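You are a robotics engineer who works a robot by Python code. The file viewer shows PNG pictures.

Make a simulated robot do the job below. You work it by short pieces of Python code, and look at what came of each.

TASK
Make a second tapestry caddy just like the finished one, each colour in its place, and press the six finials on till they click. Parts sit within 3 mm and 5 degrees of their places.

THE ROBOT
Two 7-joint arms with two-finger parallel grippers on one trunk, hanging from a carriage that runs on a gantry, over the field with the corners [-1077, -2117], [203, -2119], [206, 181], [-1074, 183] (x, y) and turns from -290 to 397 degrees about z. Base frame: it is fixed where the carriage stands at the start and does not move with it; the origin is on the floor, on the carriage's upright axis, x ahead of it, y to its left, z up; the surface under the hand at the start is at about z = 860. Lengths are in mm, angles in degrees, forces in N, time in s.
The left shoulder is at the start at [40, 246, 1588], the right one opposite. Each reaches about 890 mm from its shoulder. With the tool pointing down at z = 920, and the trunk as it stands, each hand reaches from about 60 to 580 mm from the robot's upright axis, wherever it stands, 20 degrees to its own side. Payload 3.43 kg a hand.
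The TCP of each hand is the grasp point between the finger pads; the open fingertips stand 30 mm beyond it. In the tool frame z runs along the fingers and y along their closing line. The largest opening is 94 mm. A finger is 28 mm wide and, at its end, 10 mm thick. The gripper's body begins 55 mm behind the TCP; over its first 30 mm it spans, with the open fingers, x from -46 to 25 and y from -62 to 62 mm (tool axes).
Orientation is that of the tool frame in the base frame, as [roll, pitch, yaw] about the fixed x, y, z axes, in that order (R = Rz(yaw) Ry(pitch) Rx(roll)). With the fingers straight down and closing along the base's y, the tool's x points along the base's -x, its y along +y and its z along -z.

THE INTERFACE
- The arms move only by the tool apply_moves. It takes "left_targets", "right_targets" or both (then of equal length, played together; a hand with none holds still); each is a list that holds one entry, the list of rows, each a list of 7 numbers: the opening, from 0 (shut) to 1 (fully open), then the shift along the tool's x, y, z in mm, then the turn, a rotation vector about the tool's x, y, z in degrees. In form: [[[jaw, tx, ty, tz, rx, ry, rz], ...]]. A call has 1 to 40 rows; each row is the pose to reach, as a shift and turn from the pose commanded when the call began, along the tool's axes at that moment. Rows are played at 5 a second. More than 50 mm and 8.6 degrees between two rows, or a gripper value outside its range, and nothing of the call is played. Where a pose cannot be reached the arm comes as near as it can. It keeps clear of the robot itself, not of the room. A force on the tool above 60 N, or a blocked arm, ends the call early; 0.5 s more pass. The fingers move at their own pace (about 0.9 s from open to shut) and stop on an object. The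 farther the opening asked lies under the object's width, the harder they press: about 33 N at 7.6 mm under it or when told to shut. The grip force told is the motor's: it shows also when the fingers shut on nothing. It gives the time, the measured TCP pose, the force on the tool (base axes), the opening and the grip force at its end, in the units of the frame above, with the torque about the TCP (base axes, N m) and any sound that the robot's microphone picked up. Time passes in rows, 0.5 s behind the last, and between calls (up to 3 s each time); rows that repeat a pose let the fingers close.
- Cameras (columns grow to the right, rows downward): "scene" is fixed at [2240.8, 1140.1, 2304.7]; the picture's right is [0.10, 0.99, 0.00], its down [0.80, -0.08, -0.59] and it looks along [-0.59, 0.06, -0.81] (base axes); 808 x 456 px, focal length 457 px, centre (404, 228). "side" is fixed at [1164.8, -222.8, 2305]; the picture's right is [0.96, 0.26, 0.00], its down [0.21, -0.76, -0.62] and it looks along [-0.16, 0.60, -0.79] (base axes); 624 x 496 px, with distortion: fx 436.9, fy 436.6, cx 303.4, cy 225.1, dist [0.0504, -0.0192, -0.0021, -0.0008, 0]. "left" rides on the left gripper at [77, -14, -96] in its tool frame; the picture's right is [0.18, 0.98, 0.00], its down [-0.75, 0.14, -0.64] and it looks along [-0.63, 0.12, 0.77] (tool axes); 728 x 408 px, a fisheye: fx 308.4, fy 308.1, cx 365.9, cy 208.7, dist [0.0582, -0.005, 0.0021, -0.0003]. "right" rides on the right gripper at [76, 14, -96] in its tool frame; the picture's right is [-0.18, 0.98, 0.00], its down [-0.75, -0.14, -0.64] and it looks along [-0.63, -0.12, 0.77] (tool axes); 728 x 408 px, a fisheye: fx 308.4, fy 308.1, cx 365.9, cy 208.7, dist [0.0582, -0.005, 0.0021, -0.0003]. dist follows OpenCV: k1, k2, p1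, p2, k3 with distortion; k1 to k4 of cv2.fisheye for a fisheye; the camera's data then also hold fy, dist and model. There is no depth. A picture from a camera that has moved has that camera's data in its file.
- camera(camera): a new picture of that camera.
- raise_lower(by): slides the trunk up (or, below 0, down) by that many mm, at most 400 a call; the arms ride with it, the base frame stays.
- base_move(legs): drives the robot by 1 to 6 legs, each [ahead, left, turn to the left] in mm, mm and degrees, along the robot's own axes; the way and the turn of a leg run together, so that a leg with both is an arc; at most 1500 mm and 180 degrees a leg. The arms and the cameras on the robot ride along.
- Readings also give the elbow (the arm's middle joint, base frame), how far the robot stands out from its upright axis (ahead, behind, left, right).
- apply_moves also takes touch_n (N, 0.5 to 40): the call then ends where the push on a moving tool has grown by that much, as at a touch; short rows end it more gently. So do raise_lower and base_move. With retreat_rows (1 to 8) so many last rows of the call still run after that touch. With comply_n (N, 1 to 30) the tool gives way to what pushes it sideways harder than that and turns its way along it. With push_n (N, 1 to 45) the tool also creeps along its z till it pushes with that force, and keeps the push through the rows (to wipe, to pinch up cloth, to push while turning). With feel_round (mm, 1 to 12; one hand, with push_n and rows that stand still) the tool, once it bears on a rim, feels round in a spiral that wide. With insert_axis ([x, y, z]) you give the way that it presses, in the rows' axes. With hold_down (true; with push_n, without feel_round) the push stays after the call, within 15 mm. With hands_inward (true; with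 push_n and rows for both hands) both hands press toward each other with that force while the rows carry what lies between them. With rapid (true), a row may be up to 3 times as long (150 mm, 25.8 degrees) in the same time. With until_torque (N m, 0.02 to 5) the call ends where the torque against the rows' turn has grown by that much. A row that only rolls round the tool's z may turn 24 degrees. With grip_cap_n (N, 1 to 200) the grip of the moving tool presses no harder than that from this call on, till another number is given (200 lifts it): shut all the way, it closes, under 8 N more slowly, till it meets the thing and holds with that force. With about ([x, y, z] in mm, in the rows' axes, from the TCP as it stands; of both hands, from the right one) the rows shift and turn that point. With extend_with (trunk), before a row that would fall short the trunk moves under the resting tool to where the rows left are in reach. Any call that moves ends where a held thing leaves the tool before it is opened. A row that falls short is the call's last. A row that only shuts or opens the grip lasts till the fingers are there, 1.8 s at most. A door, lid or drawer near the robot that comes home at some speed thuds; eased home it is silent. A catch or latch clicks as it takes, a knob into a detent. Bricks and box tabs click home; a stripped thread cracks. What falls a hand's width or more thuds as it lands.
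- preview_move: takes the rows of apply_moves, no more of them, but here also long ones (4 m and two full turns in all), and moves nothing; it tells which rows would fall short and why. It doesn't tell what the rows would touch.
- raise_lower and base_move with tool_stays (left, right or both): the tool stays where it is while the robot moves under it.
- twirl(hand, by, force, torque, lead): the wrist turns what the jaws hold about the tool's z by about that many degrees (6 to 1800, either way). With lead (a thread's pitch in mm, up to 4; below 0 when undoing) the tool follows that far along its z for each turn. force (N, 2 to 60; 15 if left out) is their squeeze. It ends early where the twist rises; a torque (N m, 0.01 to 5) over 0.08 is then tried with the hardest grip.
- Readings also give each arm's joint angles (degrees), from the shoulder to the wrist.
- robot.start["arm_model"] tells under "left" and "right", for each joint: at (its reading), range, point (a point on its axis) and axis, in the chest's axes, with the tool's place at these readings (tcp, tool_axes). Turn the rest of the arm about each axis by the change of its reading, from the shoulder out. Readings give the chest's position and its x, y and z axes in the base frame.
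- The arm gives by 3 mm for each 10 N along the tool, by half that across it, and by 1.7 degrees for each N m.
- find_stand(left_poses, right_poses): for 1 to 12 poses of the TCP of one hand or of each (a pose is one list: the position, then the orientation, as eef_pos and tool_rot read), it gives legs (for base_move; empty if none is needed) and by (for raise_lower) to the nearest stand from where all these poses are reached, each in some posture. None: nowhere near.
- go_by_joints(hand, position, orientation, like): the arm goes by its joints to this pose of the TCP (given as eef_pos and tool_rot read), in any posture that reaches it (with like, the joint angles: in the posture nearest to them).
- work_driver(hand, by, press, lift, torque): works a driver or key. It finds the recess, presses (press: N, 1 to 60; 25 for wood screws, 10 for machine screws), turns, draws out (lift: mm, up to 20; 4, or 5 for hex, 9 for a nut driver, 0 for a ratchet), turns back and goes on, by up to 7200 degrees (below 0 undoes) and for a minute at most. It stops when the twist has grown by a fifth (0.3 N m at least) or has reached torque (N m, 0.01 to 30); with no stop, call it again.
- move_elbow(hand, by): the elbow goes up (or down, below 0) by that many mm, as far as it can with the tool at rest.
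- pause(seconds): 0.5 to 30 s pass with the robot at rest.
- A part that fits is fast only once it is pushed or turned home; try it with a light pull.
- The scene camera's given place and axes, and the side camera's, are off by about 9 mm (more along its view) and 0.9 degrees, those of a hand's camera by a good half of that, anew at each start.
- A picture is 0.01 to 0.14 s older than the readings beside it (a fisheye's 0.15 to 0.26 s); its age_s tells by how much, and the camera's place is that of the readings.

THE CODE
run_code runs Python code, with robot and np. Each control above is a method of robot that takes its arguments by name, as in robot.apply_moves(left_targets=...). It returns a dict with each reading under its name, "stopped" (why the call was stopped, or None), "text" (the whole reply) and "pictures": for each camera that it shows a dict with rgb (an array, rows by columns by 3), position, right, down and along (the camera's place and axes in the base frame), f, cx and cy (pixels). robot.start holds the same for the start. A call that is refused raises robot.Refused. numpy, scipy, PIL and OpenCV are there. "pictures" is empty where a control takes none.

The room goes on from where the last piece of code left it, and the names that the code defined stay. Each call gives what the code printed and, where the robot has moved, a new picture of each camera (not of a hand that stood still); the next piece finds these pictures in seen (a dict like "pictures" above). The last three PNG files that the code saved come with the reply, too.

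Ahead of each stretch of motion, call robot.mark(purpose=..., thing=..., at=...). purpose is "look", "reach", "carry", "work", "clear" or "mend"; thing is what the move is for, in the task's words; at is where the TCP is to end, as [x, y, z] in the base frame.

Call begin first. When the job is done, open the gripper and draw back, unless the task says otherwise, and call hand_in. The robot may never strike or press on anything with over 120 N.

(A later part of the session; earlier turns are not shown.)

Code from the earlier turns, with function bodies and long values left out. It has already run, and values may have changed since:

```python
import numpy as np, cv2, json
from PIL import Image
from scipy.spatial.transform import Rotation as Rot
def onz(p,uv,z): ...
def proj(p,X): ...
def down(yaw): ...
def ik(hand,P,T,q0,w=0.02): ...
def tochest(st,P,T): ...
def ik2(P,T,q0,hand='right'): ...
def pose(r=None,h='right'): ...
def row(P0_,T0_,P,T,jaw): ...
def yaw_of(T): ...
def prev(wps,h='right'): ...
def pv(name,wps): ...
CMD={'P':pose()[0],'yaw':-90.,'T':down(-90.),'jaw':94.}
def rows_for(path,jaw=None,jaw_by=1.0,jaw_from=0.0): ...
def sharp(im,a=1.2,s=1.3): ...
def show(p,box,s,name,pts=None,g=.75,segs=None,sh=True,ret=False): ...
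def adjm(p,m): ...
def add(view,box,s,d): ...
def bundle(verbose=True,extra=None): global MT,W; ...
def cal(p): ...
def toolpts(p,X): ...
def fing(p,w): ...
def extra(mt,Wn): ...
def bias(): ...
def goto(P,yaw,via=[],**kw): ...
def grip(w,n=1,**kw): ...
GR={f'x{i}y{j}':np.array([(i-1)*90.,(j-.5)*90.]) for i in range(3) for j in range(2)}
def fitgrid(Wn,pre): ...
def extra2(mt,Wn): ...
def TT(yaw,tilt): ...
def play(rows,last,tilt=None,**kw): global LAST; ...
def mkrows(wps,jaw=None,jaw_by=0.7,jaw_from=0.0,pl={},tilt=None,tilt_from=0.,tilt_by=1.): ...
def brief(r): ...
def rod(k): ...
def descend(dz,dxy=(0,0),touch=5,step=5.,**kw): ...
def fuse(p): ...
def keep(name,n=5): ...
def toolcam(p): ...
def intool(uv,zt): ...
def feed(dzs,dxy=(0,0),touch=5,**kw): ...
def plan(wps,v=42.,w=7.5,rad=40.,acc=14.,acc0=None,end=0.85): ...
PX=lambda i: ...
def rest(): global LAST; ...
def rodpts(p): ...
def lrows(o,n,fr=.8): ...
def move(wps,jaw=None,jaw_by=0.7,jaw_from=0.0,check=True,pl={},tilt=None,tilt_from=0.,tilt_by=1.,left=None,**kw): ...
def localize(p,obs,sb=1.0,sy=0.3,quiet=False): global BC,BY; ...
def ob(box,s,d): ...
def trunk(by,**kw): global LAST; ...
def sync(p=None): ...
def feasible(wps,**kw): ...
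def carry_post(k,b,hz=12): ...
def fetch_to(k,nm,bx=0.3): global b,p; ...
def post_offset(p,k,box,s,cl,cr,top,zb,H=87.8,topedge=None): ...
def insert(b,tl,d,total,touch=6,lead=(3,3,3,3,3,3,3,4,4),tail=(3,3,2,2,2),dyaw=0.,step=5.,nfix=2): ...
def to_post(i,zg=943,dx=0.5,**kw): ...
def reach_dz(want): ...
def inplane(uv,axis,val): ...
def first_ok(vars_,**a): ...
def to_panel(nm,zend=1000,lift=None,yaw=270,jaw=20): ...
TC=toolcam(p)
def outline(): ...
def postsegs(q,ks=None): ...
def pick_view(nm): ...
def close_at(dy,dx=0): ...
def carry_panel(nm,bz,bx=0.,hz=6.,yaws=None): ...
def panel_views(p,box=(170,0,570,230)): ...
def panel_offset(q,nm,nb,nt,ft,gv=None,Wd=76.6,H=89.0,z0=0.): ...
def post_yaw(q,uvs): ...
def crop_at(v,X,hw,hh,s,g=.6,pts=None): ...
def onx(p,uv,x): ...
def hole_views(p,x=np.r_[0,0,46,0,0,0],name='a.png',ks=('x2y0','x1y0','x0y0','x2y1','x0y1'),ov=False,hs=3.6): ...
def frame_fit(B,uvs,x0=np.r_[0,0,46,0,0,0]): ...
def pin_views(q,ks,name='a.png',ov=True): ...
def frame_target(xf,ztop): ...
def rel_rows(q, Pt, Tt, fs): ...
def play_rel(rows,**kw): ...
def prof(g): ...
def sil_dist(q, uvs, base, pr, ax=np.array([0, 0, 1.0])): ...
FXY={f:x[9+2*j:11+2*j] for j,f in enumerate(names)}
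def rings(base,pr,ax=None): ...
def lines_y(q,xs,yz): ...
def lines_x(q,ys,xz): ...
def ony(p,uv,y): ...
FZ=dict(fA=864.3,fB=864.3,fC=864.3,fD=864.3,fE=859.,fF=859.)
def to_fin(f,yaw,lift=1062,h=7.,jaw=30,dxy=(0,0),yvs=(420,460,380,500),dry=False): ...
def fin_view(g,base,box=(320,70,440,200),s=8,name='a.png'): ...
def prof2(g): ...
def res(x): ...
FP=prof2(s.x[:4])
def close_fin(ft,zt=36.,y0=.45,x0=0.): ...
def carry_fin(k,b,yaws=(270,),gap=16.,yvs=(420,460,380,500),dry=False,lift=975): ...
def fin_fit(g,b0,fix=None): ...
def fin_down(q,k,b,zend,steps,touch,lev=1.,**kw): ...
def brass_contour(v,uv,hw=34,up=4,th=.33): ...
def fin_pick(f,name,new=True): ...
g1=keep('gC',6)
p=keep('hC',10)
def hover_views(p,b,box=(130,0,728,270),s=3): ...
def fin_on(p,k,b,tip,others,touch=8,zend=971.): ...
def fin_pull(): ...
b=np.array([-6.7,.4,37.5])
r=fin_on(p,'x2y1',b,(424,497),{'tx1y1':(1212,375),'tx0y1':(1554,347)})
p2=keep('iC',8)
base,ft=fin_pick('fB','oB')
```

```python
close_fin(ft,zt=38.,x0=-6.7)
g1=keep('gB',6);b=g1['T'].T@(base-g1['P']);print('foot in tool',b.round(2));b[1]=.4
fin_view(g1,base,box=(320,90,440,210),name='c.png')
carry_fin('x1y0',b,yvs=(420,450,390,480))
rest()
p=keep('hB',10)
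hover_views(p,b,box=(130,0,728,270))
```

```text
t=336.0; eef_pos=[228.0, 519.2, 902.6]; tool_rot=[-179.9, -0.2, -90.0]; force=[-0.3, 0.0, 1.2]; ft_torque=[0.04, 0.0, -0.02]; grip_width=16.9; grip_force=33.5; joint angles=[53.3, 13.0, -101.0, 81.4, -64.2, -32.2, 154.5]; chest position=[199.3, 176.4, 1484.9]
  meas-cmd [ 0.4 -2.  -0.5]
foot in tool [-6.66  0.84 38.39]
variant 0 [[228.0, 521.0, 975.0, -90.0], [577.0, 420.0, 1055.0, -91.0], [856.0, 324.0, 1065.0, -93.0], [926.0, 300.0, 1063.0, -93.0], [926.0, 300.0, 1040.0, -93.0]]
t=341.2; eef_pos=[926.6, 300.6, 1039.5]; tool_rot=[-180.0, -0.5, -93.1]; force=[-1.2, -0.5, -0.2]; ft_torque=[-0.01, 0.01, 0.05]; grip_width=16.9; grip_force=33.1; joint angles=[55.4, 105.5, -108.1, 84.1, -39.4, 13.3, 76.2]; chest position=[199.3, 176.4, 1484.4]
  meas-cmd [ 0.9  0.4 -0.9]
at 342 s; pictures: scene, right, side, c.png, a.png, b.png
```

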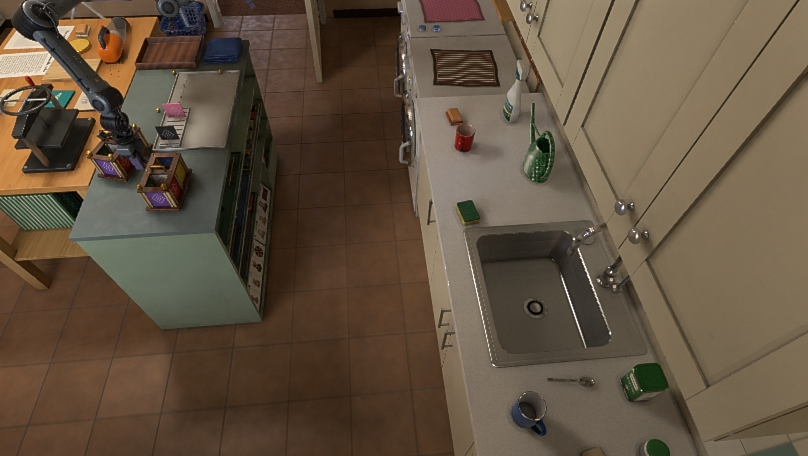

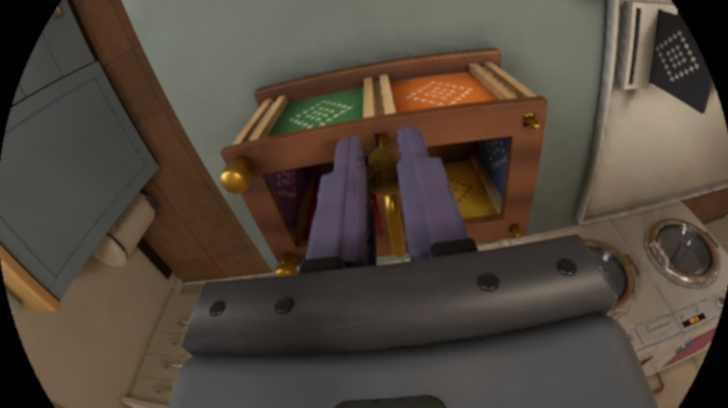

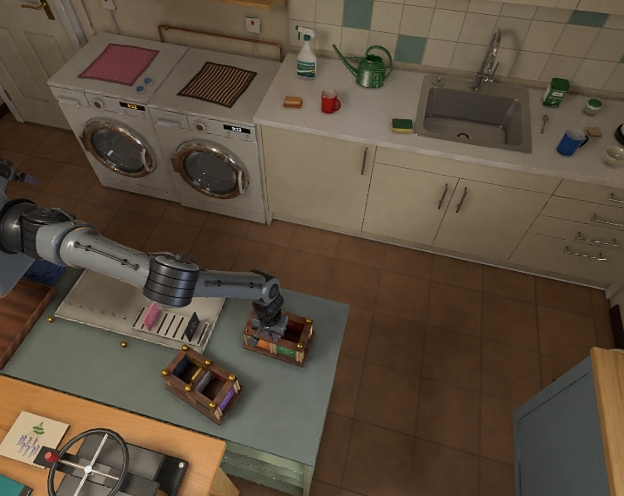

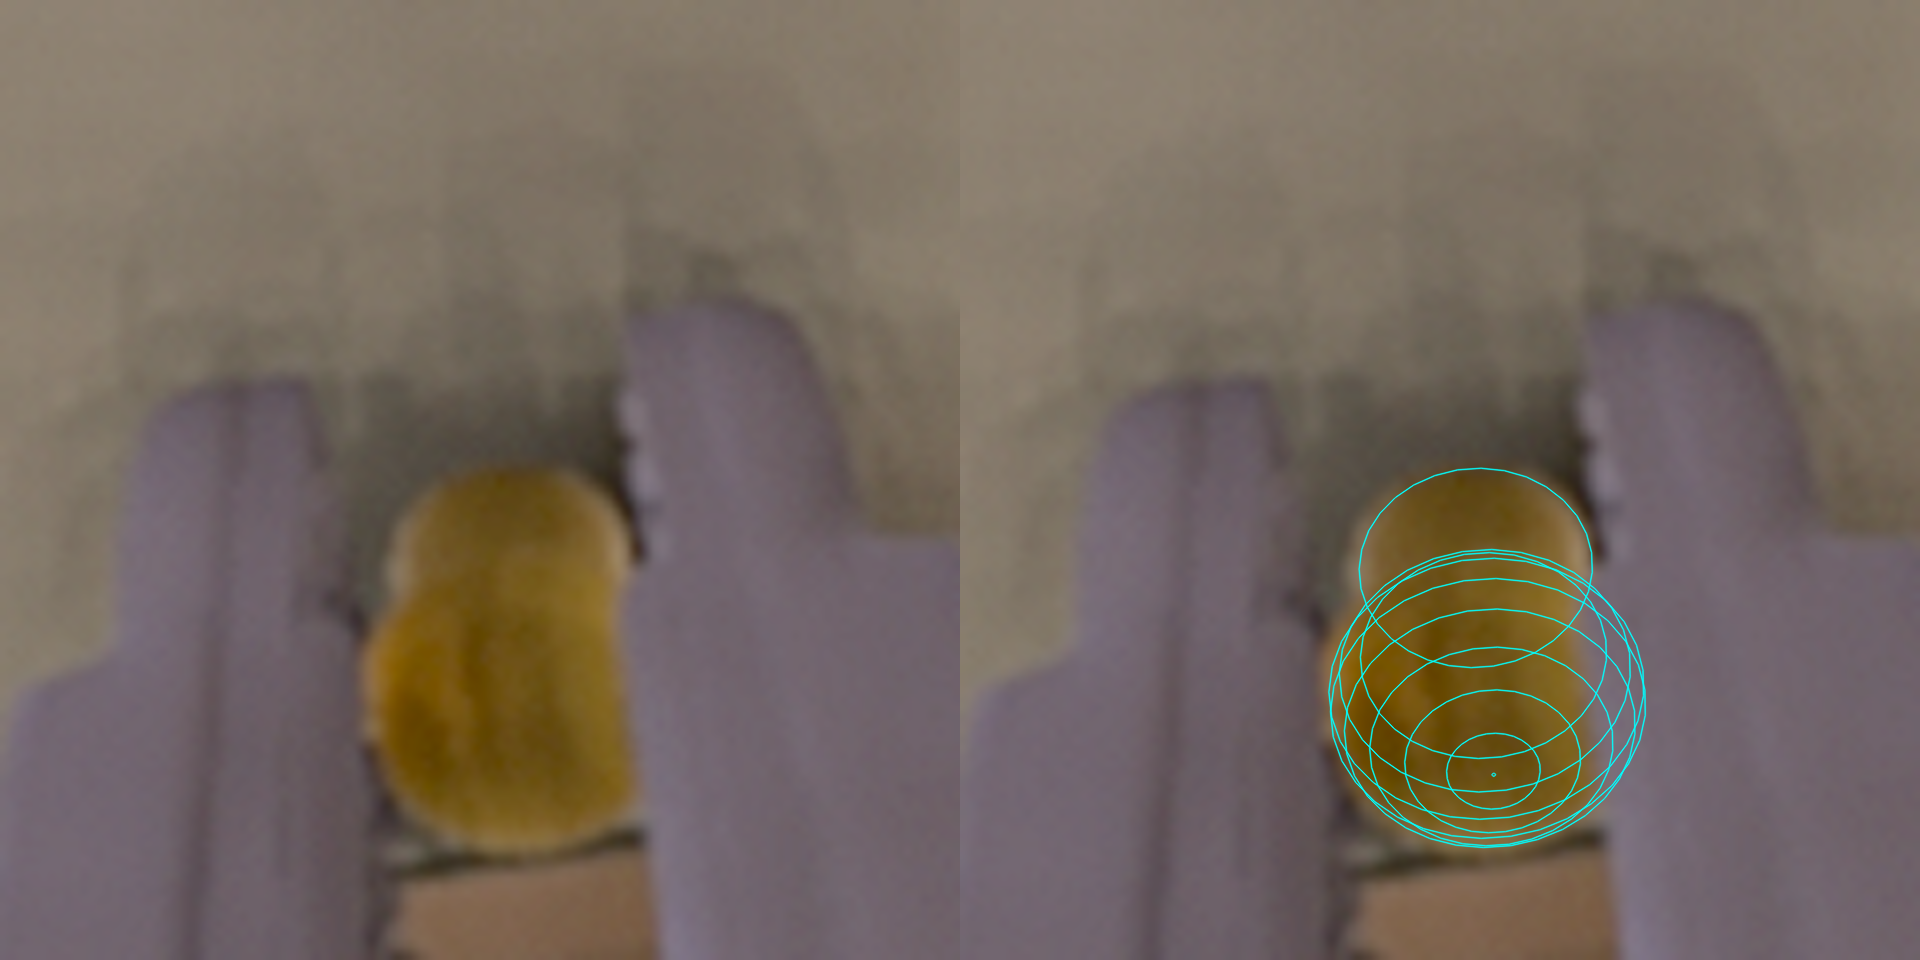

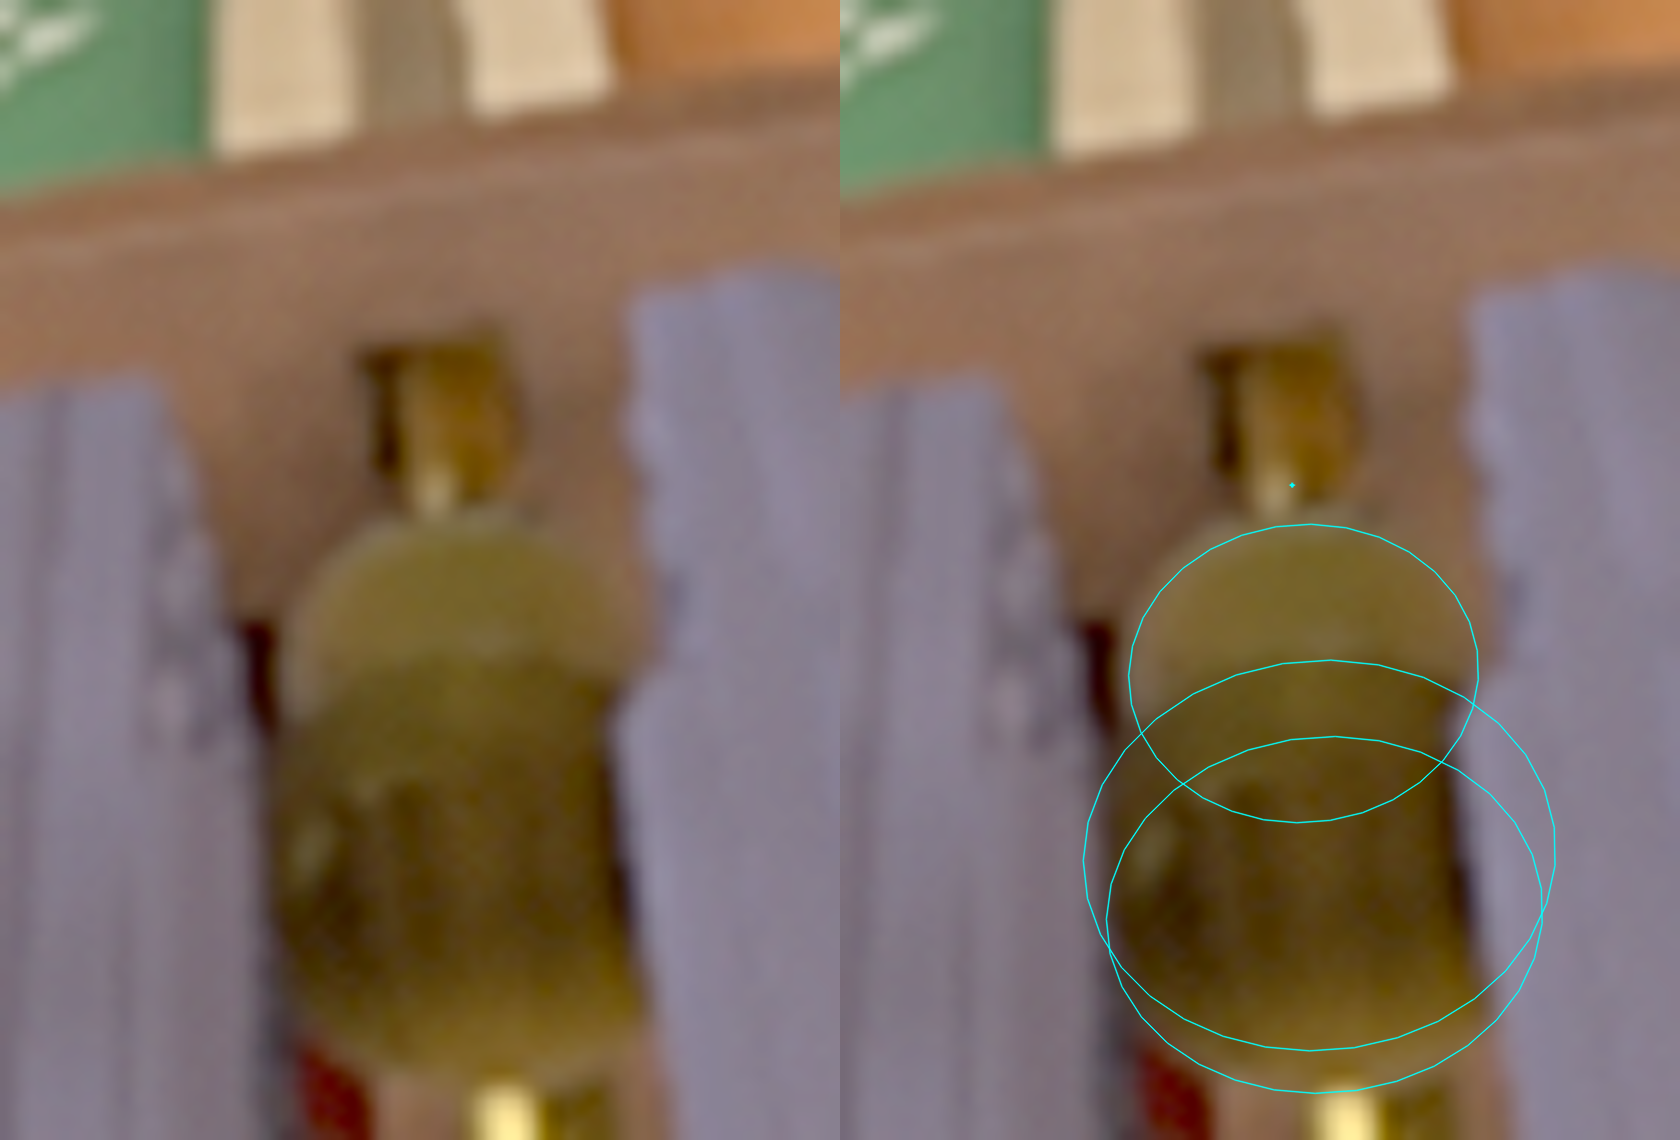

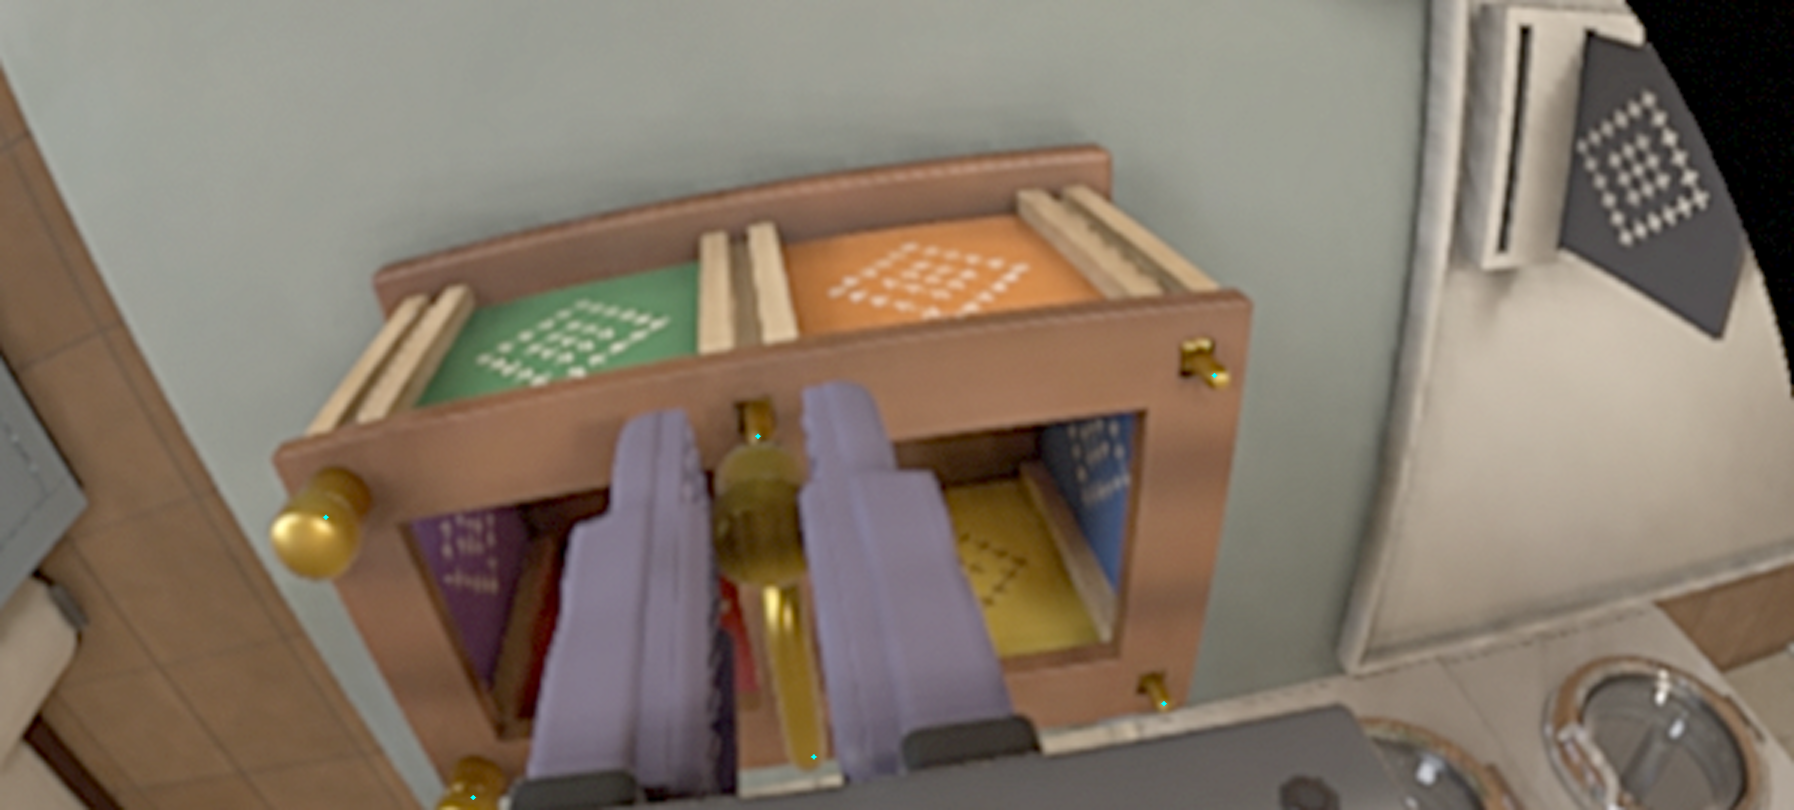

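```python
b=np.array([-6.25,.3,38.3])
r=fin_on(p,'x1y0',b,(456,495),{'tx0y0':(1217,376),'tx0y1':(1163,704)})
if 'snap' in r['text'] or 'click' in r['text']:
    sync();fin_pull()
else: rest()
p2=keep('iB',8);hover_views(p2,b)
```

```text
pose fix [ 0.   -0.01 -0.06  0.01  0.   -0.  ] base shift [-0.18  0.38  0.01] -> [927.8 352.2] -2.97 resid px [-0.7  0.2  0.4  0.   0.1 -0.3]
pin seen - model [0.09 0.18]
foot off [ 0.43 -1.1  15.35]
t=344.8; eef_pos=[925.0, 299.8, 1015.1]; tool_rot=[179.9, 0.2, -93.0]; force=[-0.4, -0.3, 0.0]; ft_torque=[-0.03, 0.02, 0.01]; grip_width=16.9; grip_force=32.8; joint angles=[54.8, 102.2, -112.3, 81.7, -33.8, 14.0, 78.2]; chest position=[200.4, 176.1, 1485.8]
  >> stopped in row 13 (right hand): the force on the tool changed by as much as was asked; the commanded pose now lies on the row's line, as far along as the tool got ['heard: snap', "stopped in row 13 (right hand): the force on the tool changed by as much as was asked; the commanded pose now lies on the row's line, as far along as the tool got"]
  (command reset to the measured place; was off by [-0.3 -1.6  5.1] )
foot now [ -0.6  -1.2 976.8]
t=345.4; eef_pos=[925.0, 299.8, 1015.1]; tool_rot=[179.9, 0.2, -93.0]; force=[1.5, 0.2, -2.9]; ft_torque=[-0.05, -0.07, 0.0]; grip_width=16.9; grip_force=32.9; joint angles=[54.8, 102.2, -112.3, 81.7, -33.8, 13.9, 78.2]; chest position=[200.4, 176.0, 1485.9]
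  meas-cmd [-0.   0.  -1.4]
rose 0.0 pull [0.85, 0.02, -3.33]
at 345 s; pictures: scene, right, side, a.png, b.png
```

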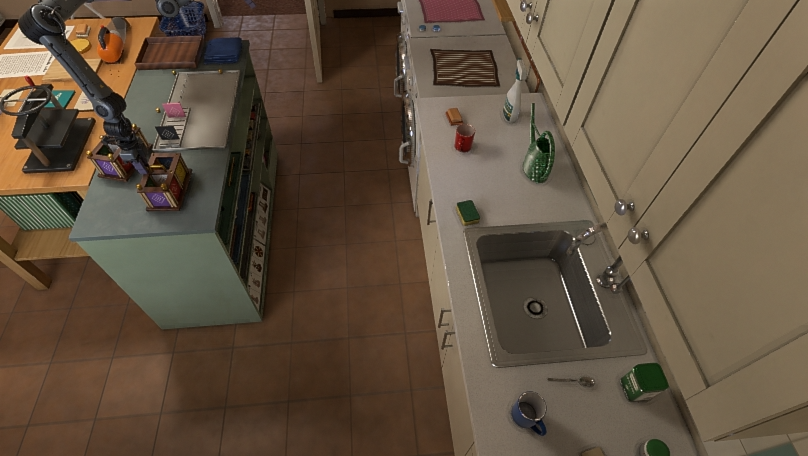

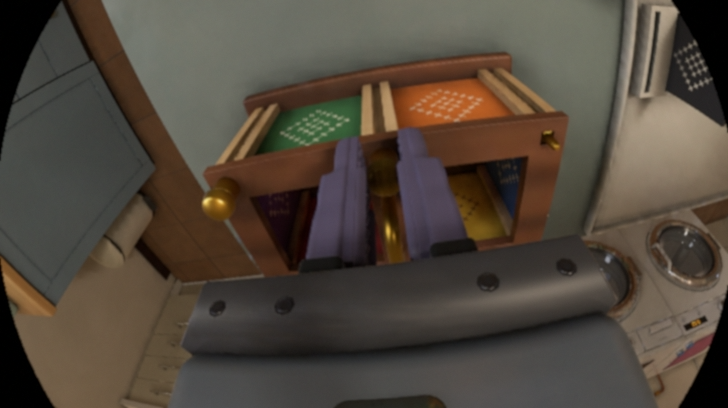

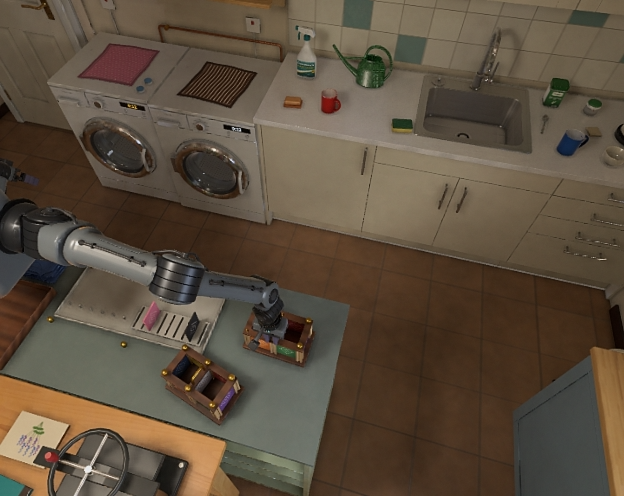

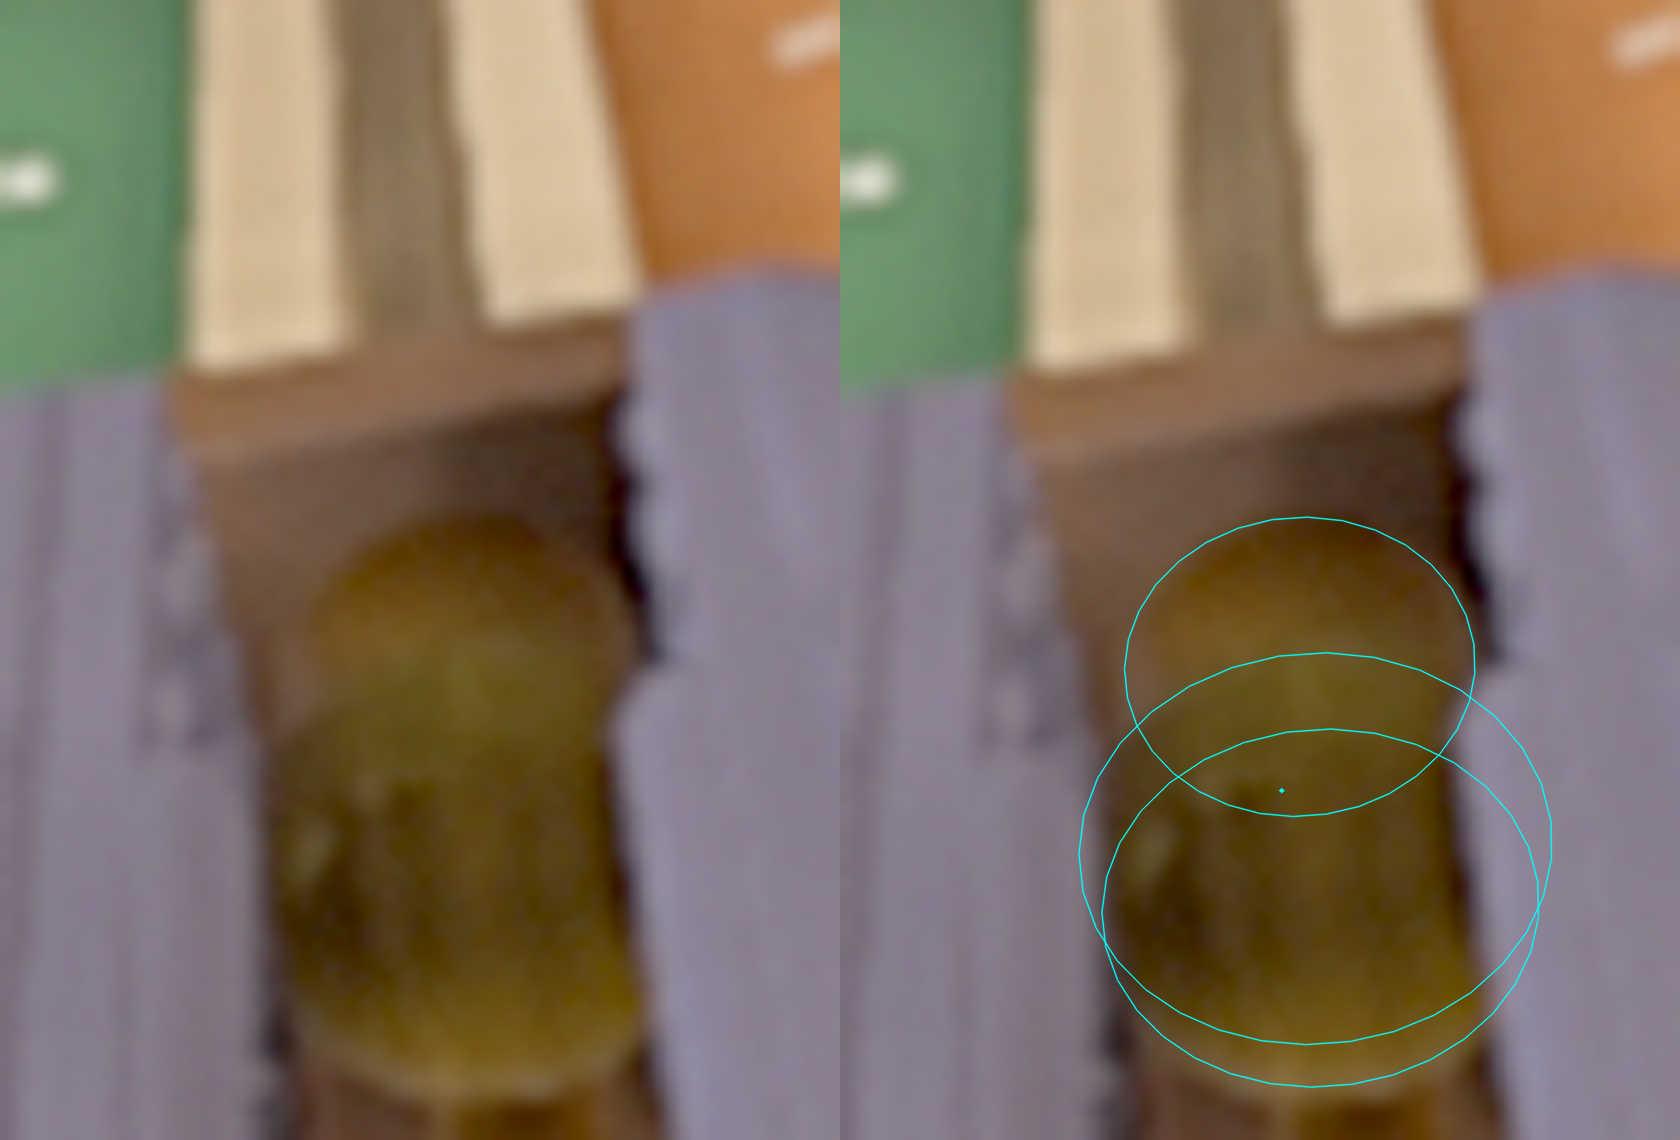

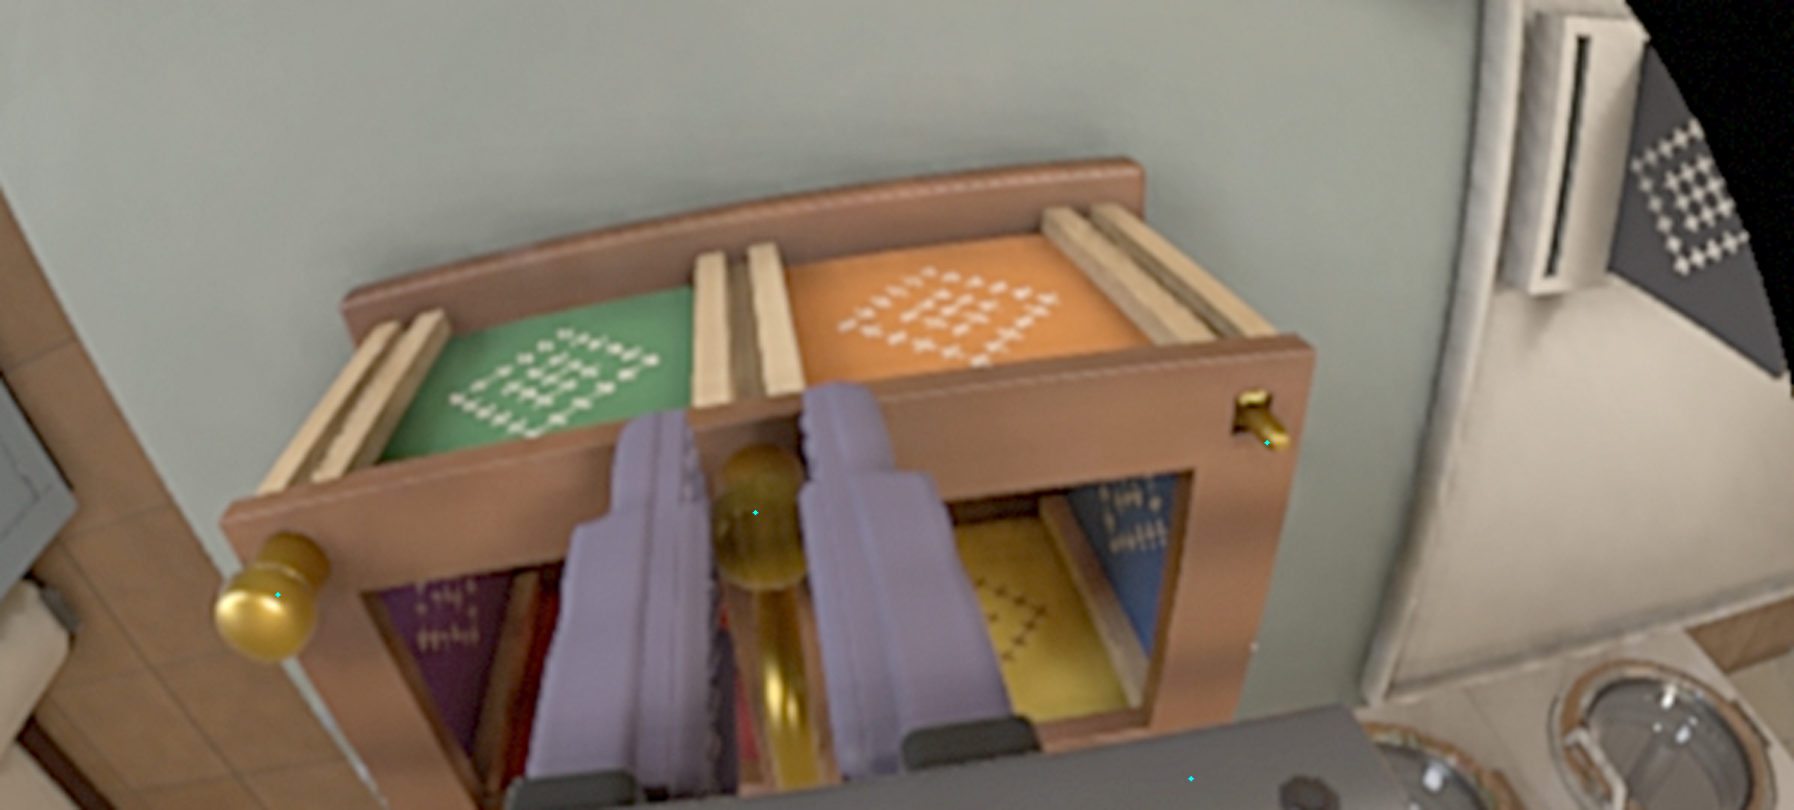

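```python
def to_fin(f,yaw,lift=1062,h=7.,jaw=30,dxy=(0,0),yvs=(420,460,380,500),dry=False,zap=985):
    x,y=FXY[f]+dxy;z=FZ[f]+h+30;c=CMD['P'].copy();y0=CMD['yaw'];V=[]
    for yv in yvs:
        for fr in (.5,.75,.25):
            xm=c[0]*.5+x*.5;u=np.array([x-xm,y-yv]);u=u/np.linalg.norm(u)
            w=[(c[0],c[1],lift,y0),(xm,yv,1045,y0+(yaw-y0)*fr),(x-35*u[0],y-35*u[1],zap,y0+(yaw-y0)*min(1,fr+.5)),(x,y,z+55,yaw),(x,y,z,yaw)]
            V.append((w,dict(v=46,rad=[22,70,30,16],acc=9,acc0=14)))
    a=dict(jaw=jaw,tilt=[0,0,0],tilt_from=.15,tilt_by=.6,jaw_from=.2)
    wps,pl=first_ok(V,**a)
    if dry: return
    robot.mark(purpose="reach",thing="finial",at=[float(x),float(y),float(z)])
    return move(wps,pl=pl,**a)
to_fin('fF',-90,h=8,yvs=(300,330,360,400),jaw=36,zap=1002,dry=True)
robot.mark(purpose="clear",thing="finial",at=[925,300,1062])
grip(28)
to_fin('fF',-90,h=8,yvs=(300,330,360,400),jaw=36,zap=1002)
rest()
base,ft=fin_pick('fF','oF')
```

```text
variant 0 [[925.0, 300.0, 1062.0, -93.0], [674.0, 300.0, 1045.0, -92.0], [456.0, 213.0, 1002.0, -90.0], [424.0, 200.0, 952.0, -90.0], [424.0, 200.0, 897.0, -90.0]]
t=346.2; eef_pos=[926.0, 300.5, 1015.1]; tool_rot=[-180.0, 0.2, -93.0]; force=[0.1, -0.5, 0.8]; ft_torque=[-0.02, 0.0, 0.02]; grip_width=28.0; grip_force=0.0; joint angles=[54.8, 102.4, -112.1, 81.9, -34.0, 13.8, 78.2]; chest position=[200.4, 176.0, 1485.9]
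  meas-cmd [ 1.   0.7 -1.4]
variant 0 [[925.0, 300.0, 1062.0, -93.0], [674.0, 300.0, 1045.0, -92.0], [456.0, 213.0, 1002.0, -90.0], [424.0, 200.0, 952.0, -90.0], [424.0, 200.0, 897.0, -90.0]]
t=350.2; eef_pos=[425.2, 199.2, 895.9]; tool_rot=[180.0, -0.1, -89.9]; force=[0.0, -0.4, 0.8]; ft_torque=[-0.04, -0.01, 0.0]; grip_width=36.0; grip_force=0.1; joint angles=[24.2, 56.3, -120.8, 120.8, 3.9, -61.1, 103.0]; chest position=[200.4, 176.0, 1485.5]
  meas-cmd [ 1.6 -0.8 -1.1]
finial at [423.  200.4 859. ] in tool [-0.12  2.06 36.31] rim -0.07 rms mm 0.48 P [425.  200.3 895.3]
at 351 s; pictures: scene, right, side, a.png
```

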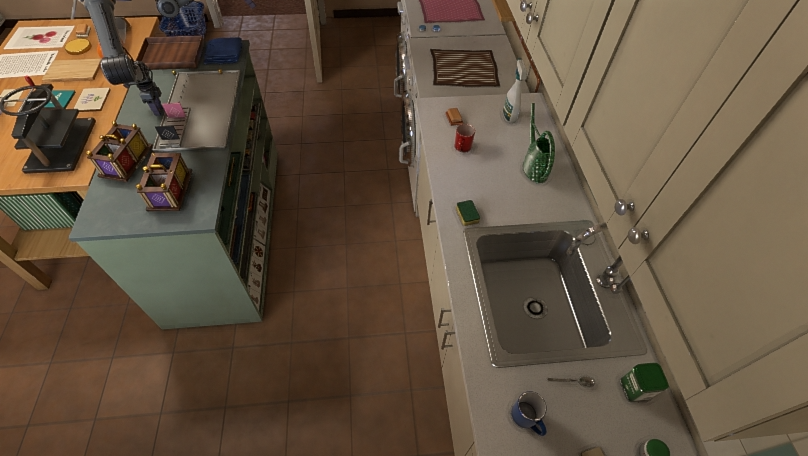

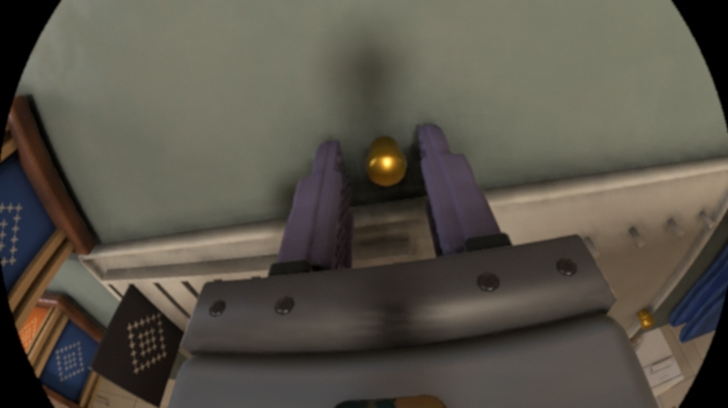

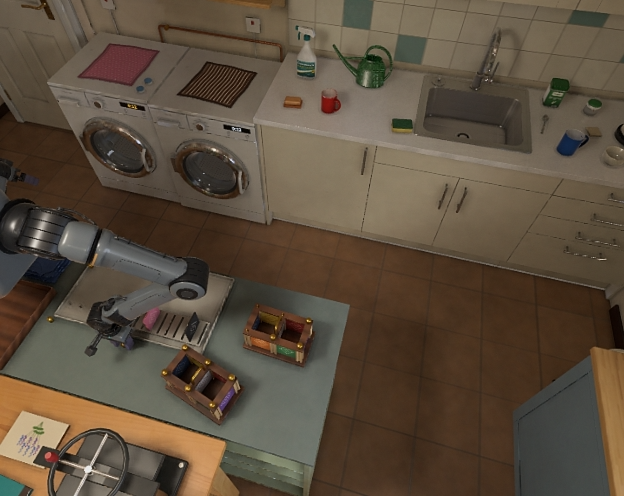

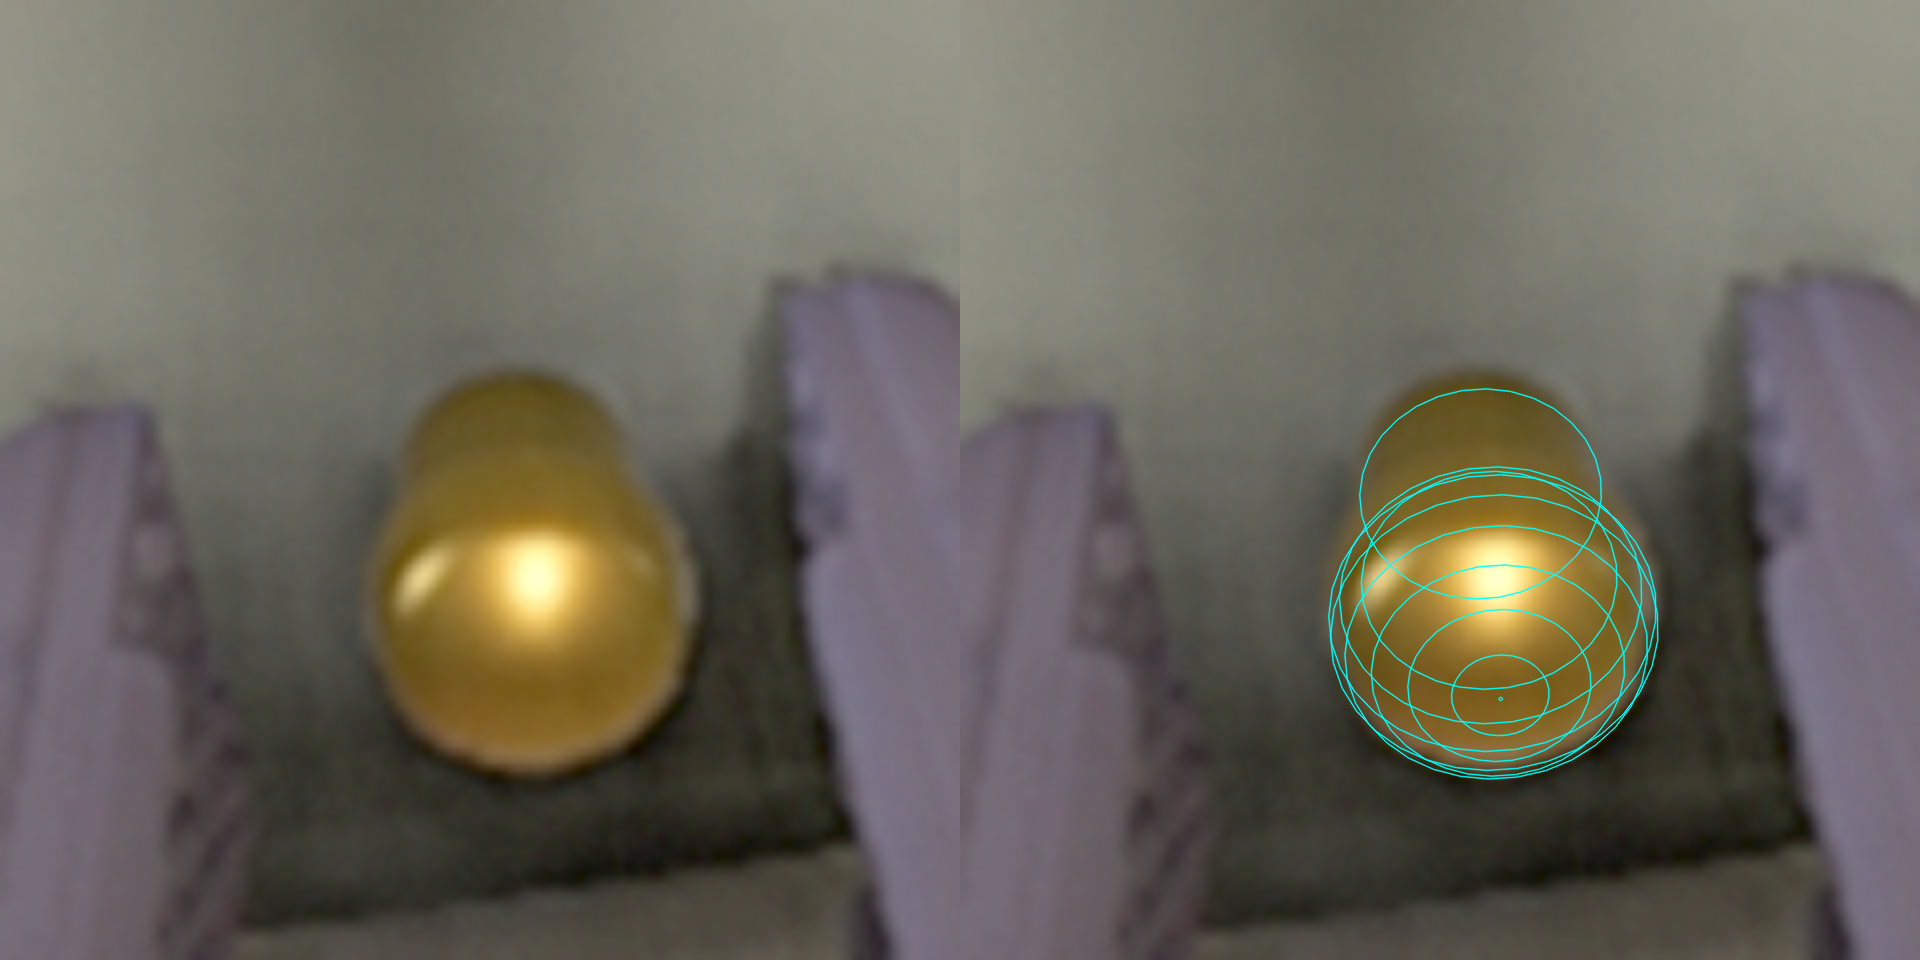

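```python
close_fin(ft+[.5,0,0],zt=36.3,x0=.3)
g1=keep('gF',6);b=g1['T'].T@(base-g1['P'])+[.5,0,0];print('foot in tool',b.round(2));b[1]=.4
fin_view(g1,base,box=(320,90,440,210),name='c.png')
carry_fin('x1y1',b,yvs=(320,350,380,420),lift=1012)
rest()
p=keep('hF',10)
hover_views(p,b,box=(130,0,728,270))
```

```text
t=352.0; eef_pos=[424.6, 200.8, 895.7]; tool_rot=[180.0, -0.2, -89.9]; force=[-0.2, -1.4, -0.4]; ft_torque=[0.01, 0.02, 0.01]; grip_width=16.7; grip_force=33.1; joint angles=[24.2, 56.2, -120.6, 120.8, 3.7, -61.2, 103.1]; chest position=[200.4, 176.0, 1485.5]
  meas-cmd [ 2.6  0.9 -1.3]
foot in tool [ 0.34  0.25 36.23]
variant 0 [[422.0, 200.0, 1012.0, -90.0], [676.0, 320.0, 1055.0, -91.0], [861.0, 382.0, 1065.0, -93.0], [931.0, 397.0, 1063.0, -93.0], [931.0, 397.0, 1038.0, -93.0]]
t=356.5; eef_pos=[930.1, 398.4, 1036.0]; tool_rot=[-179.8, -0.1, -92.9]; force=[-0.3, 0.0, 0.7]; ft_torque=[0.01, 0.0, 0.02]; grip_width=16.7; grip_force=32.7; joint angles=[41.6, 93.9, -86.3, 74.0, -47.2, 13.8, 78.5]; chest position=[199.8, 175.3, 1486.7]
  meas-cmd [-0.4  0.9 -2.2]
at 357 s; pictures: scene, right, side, c.png, a.png, b.png
```

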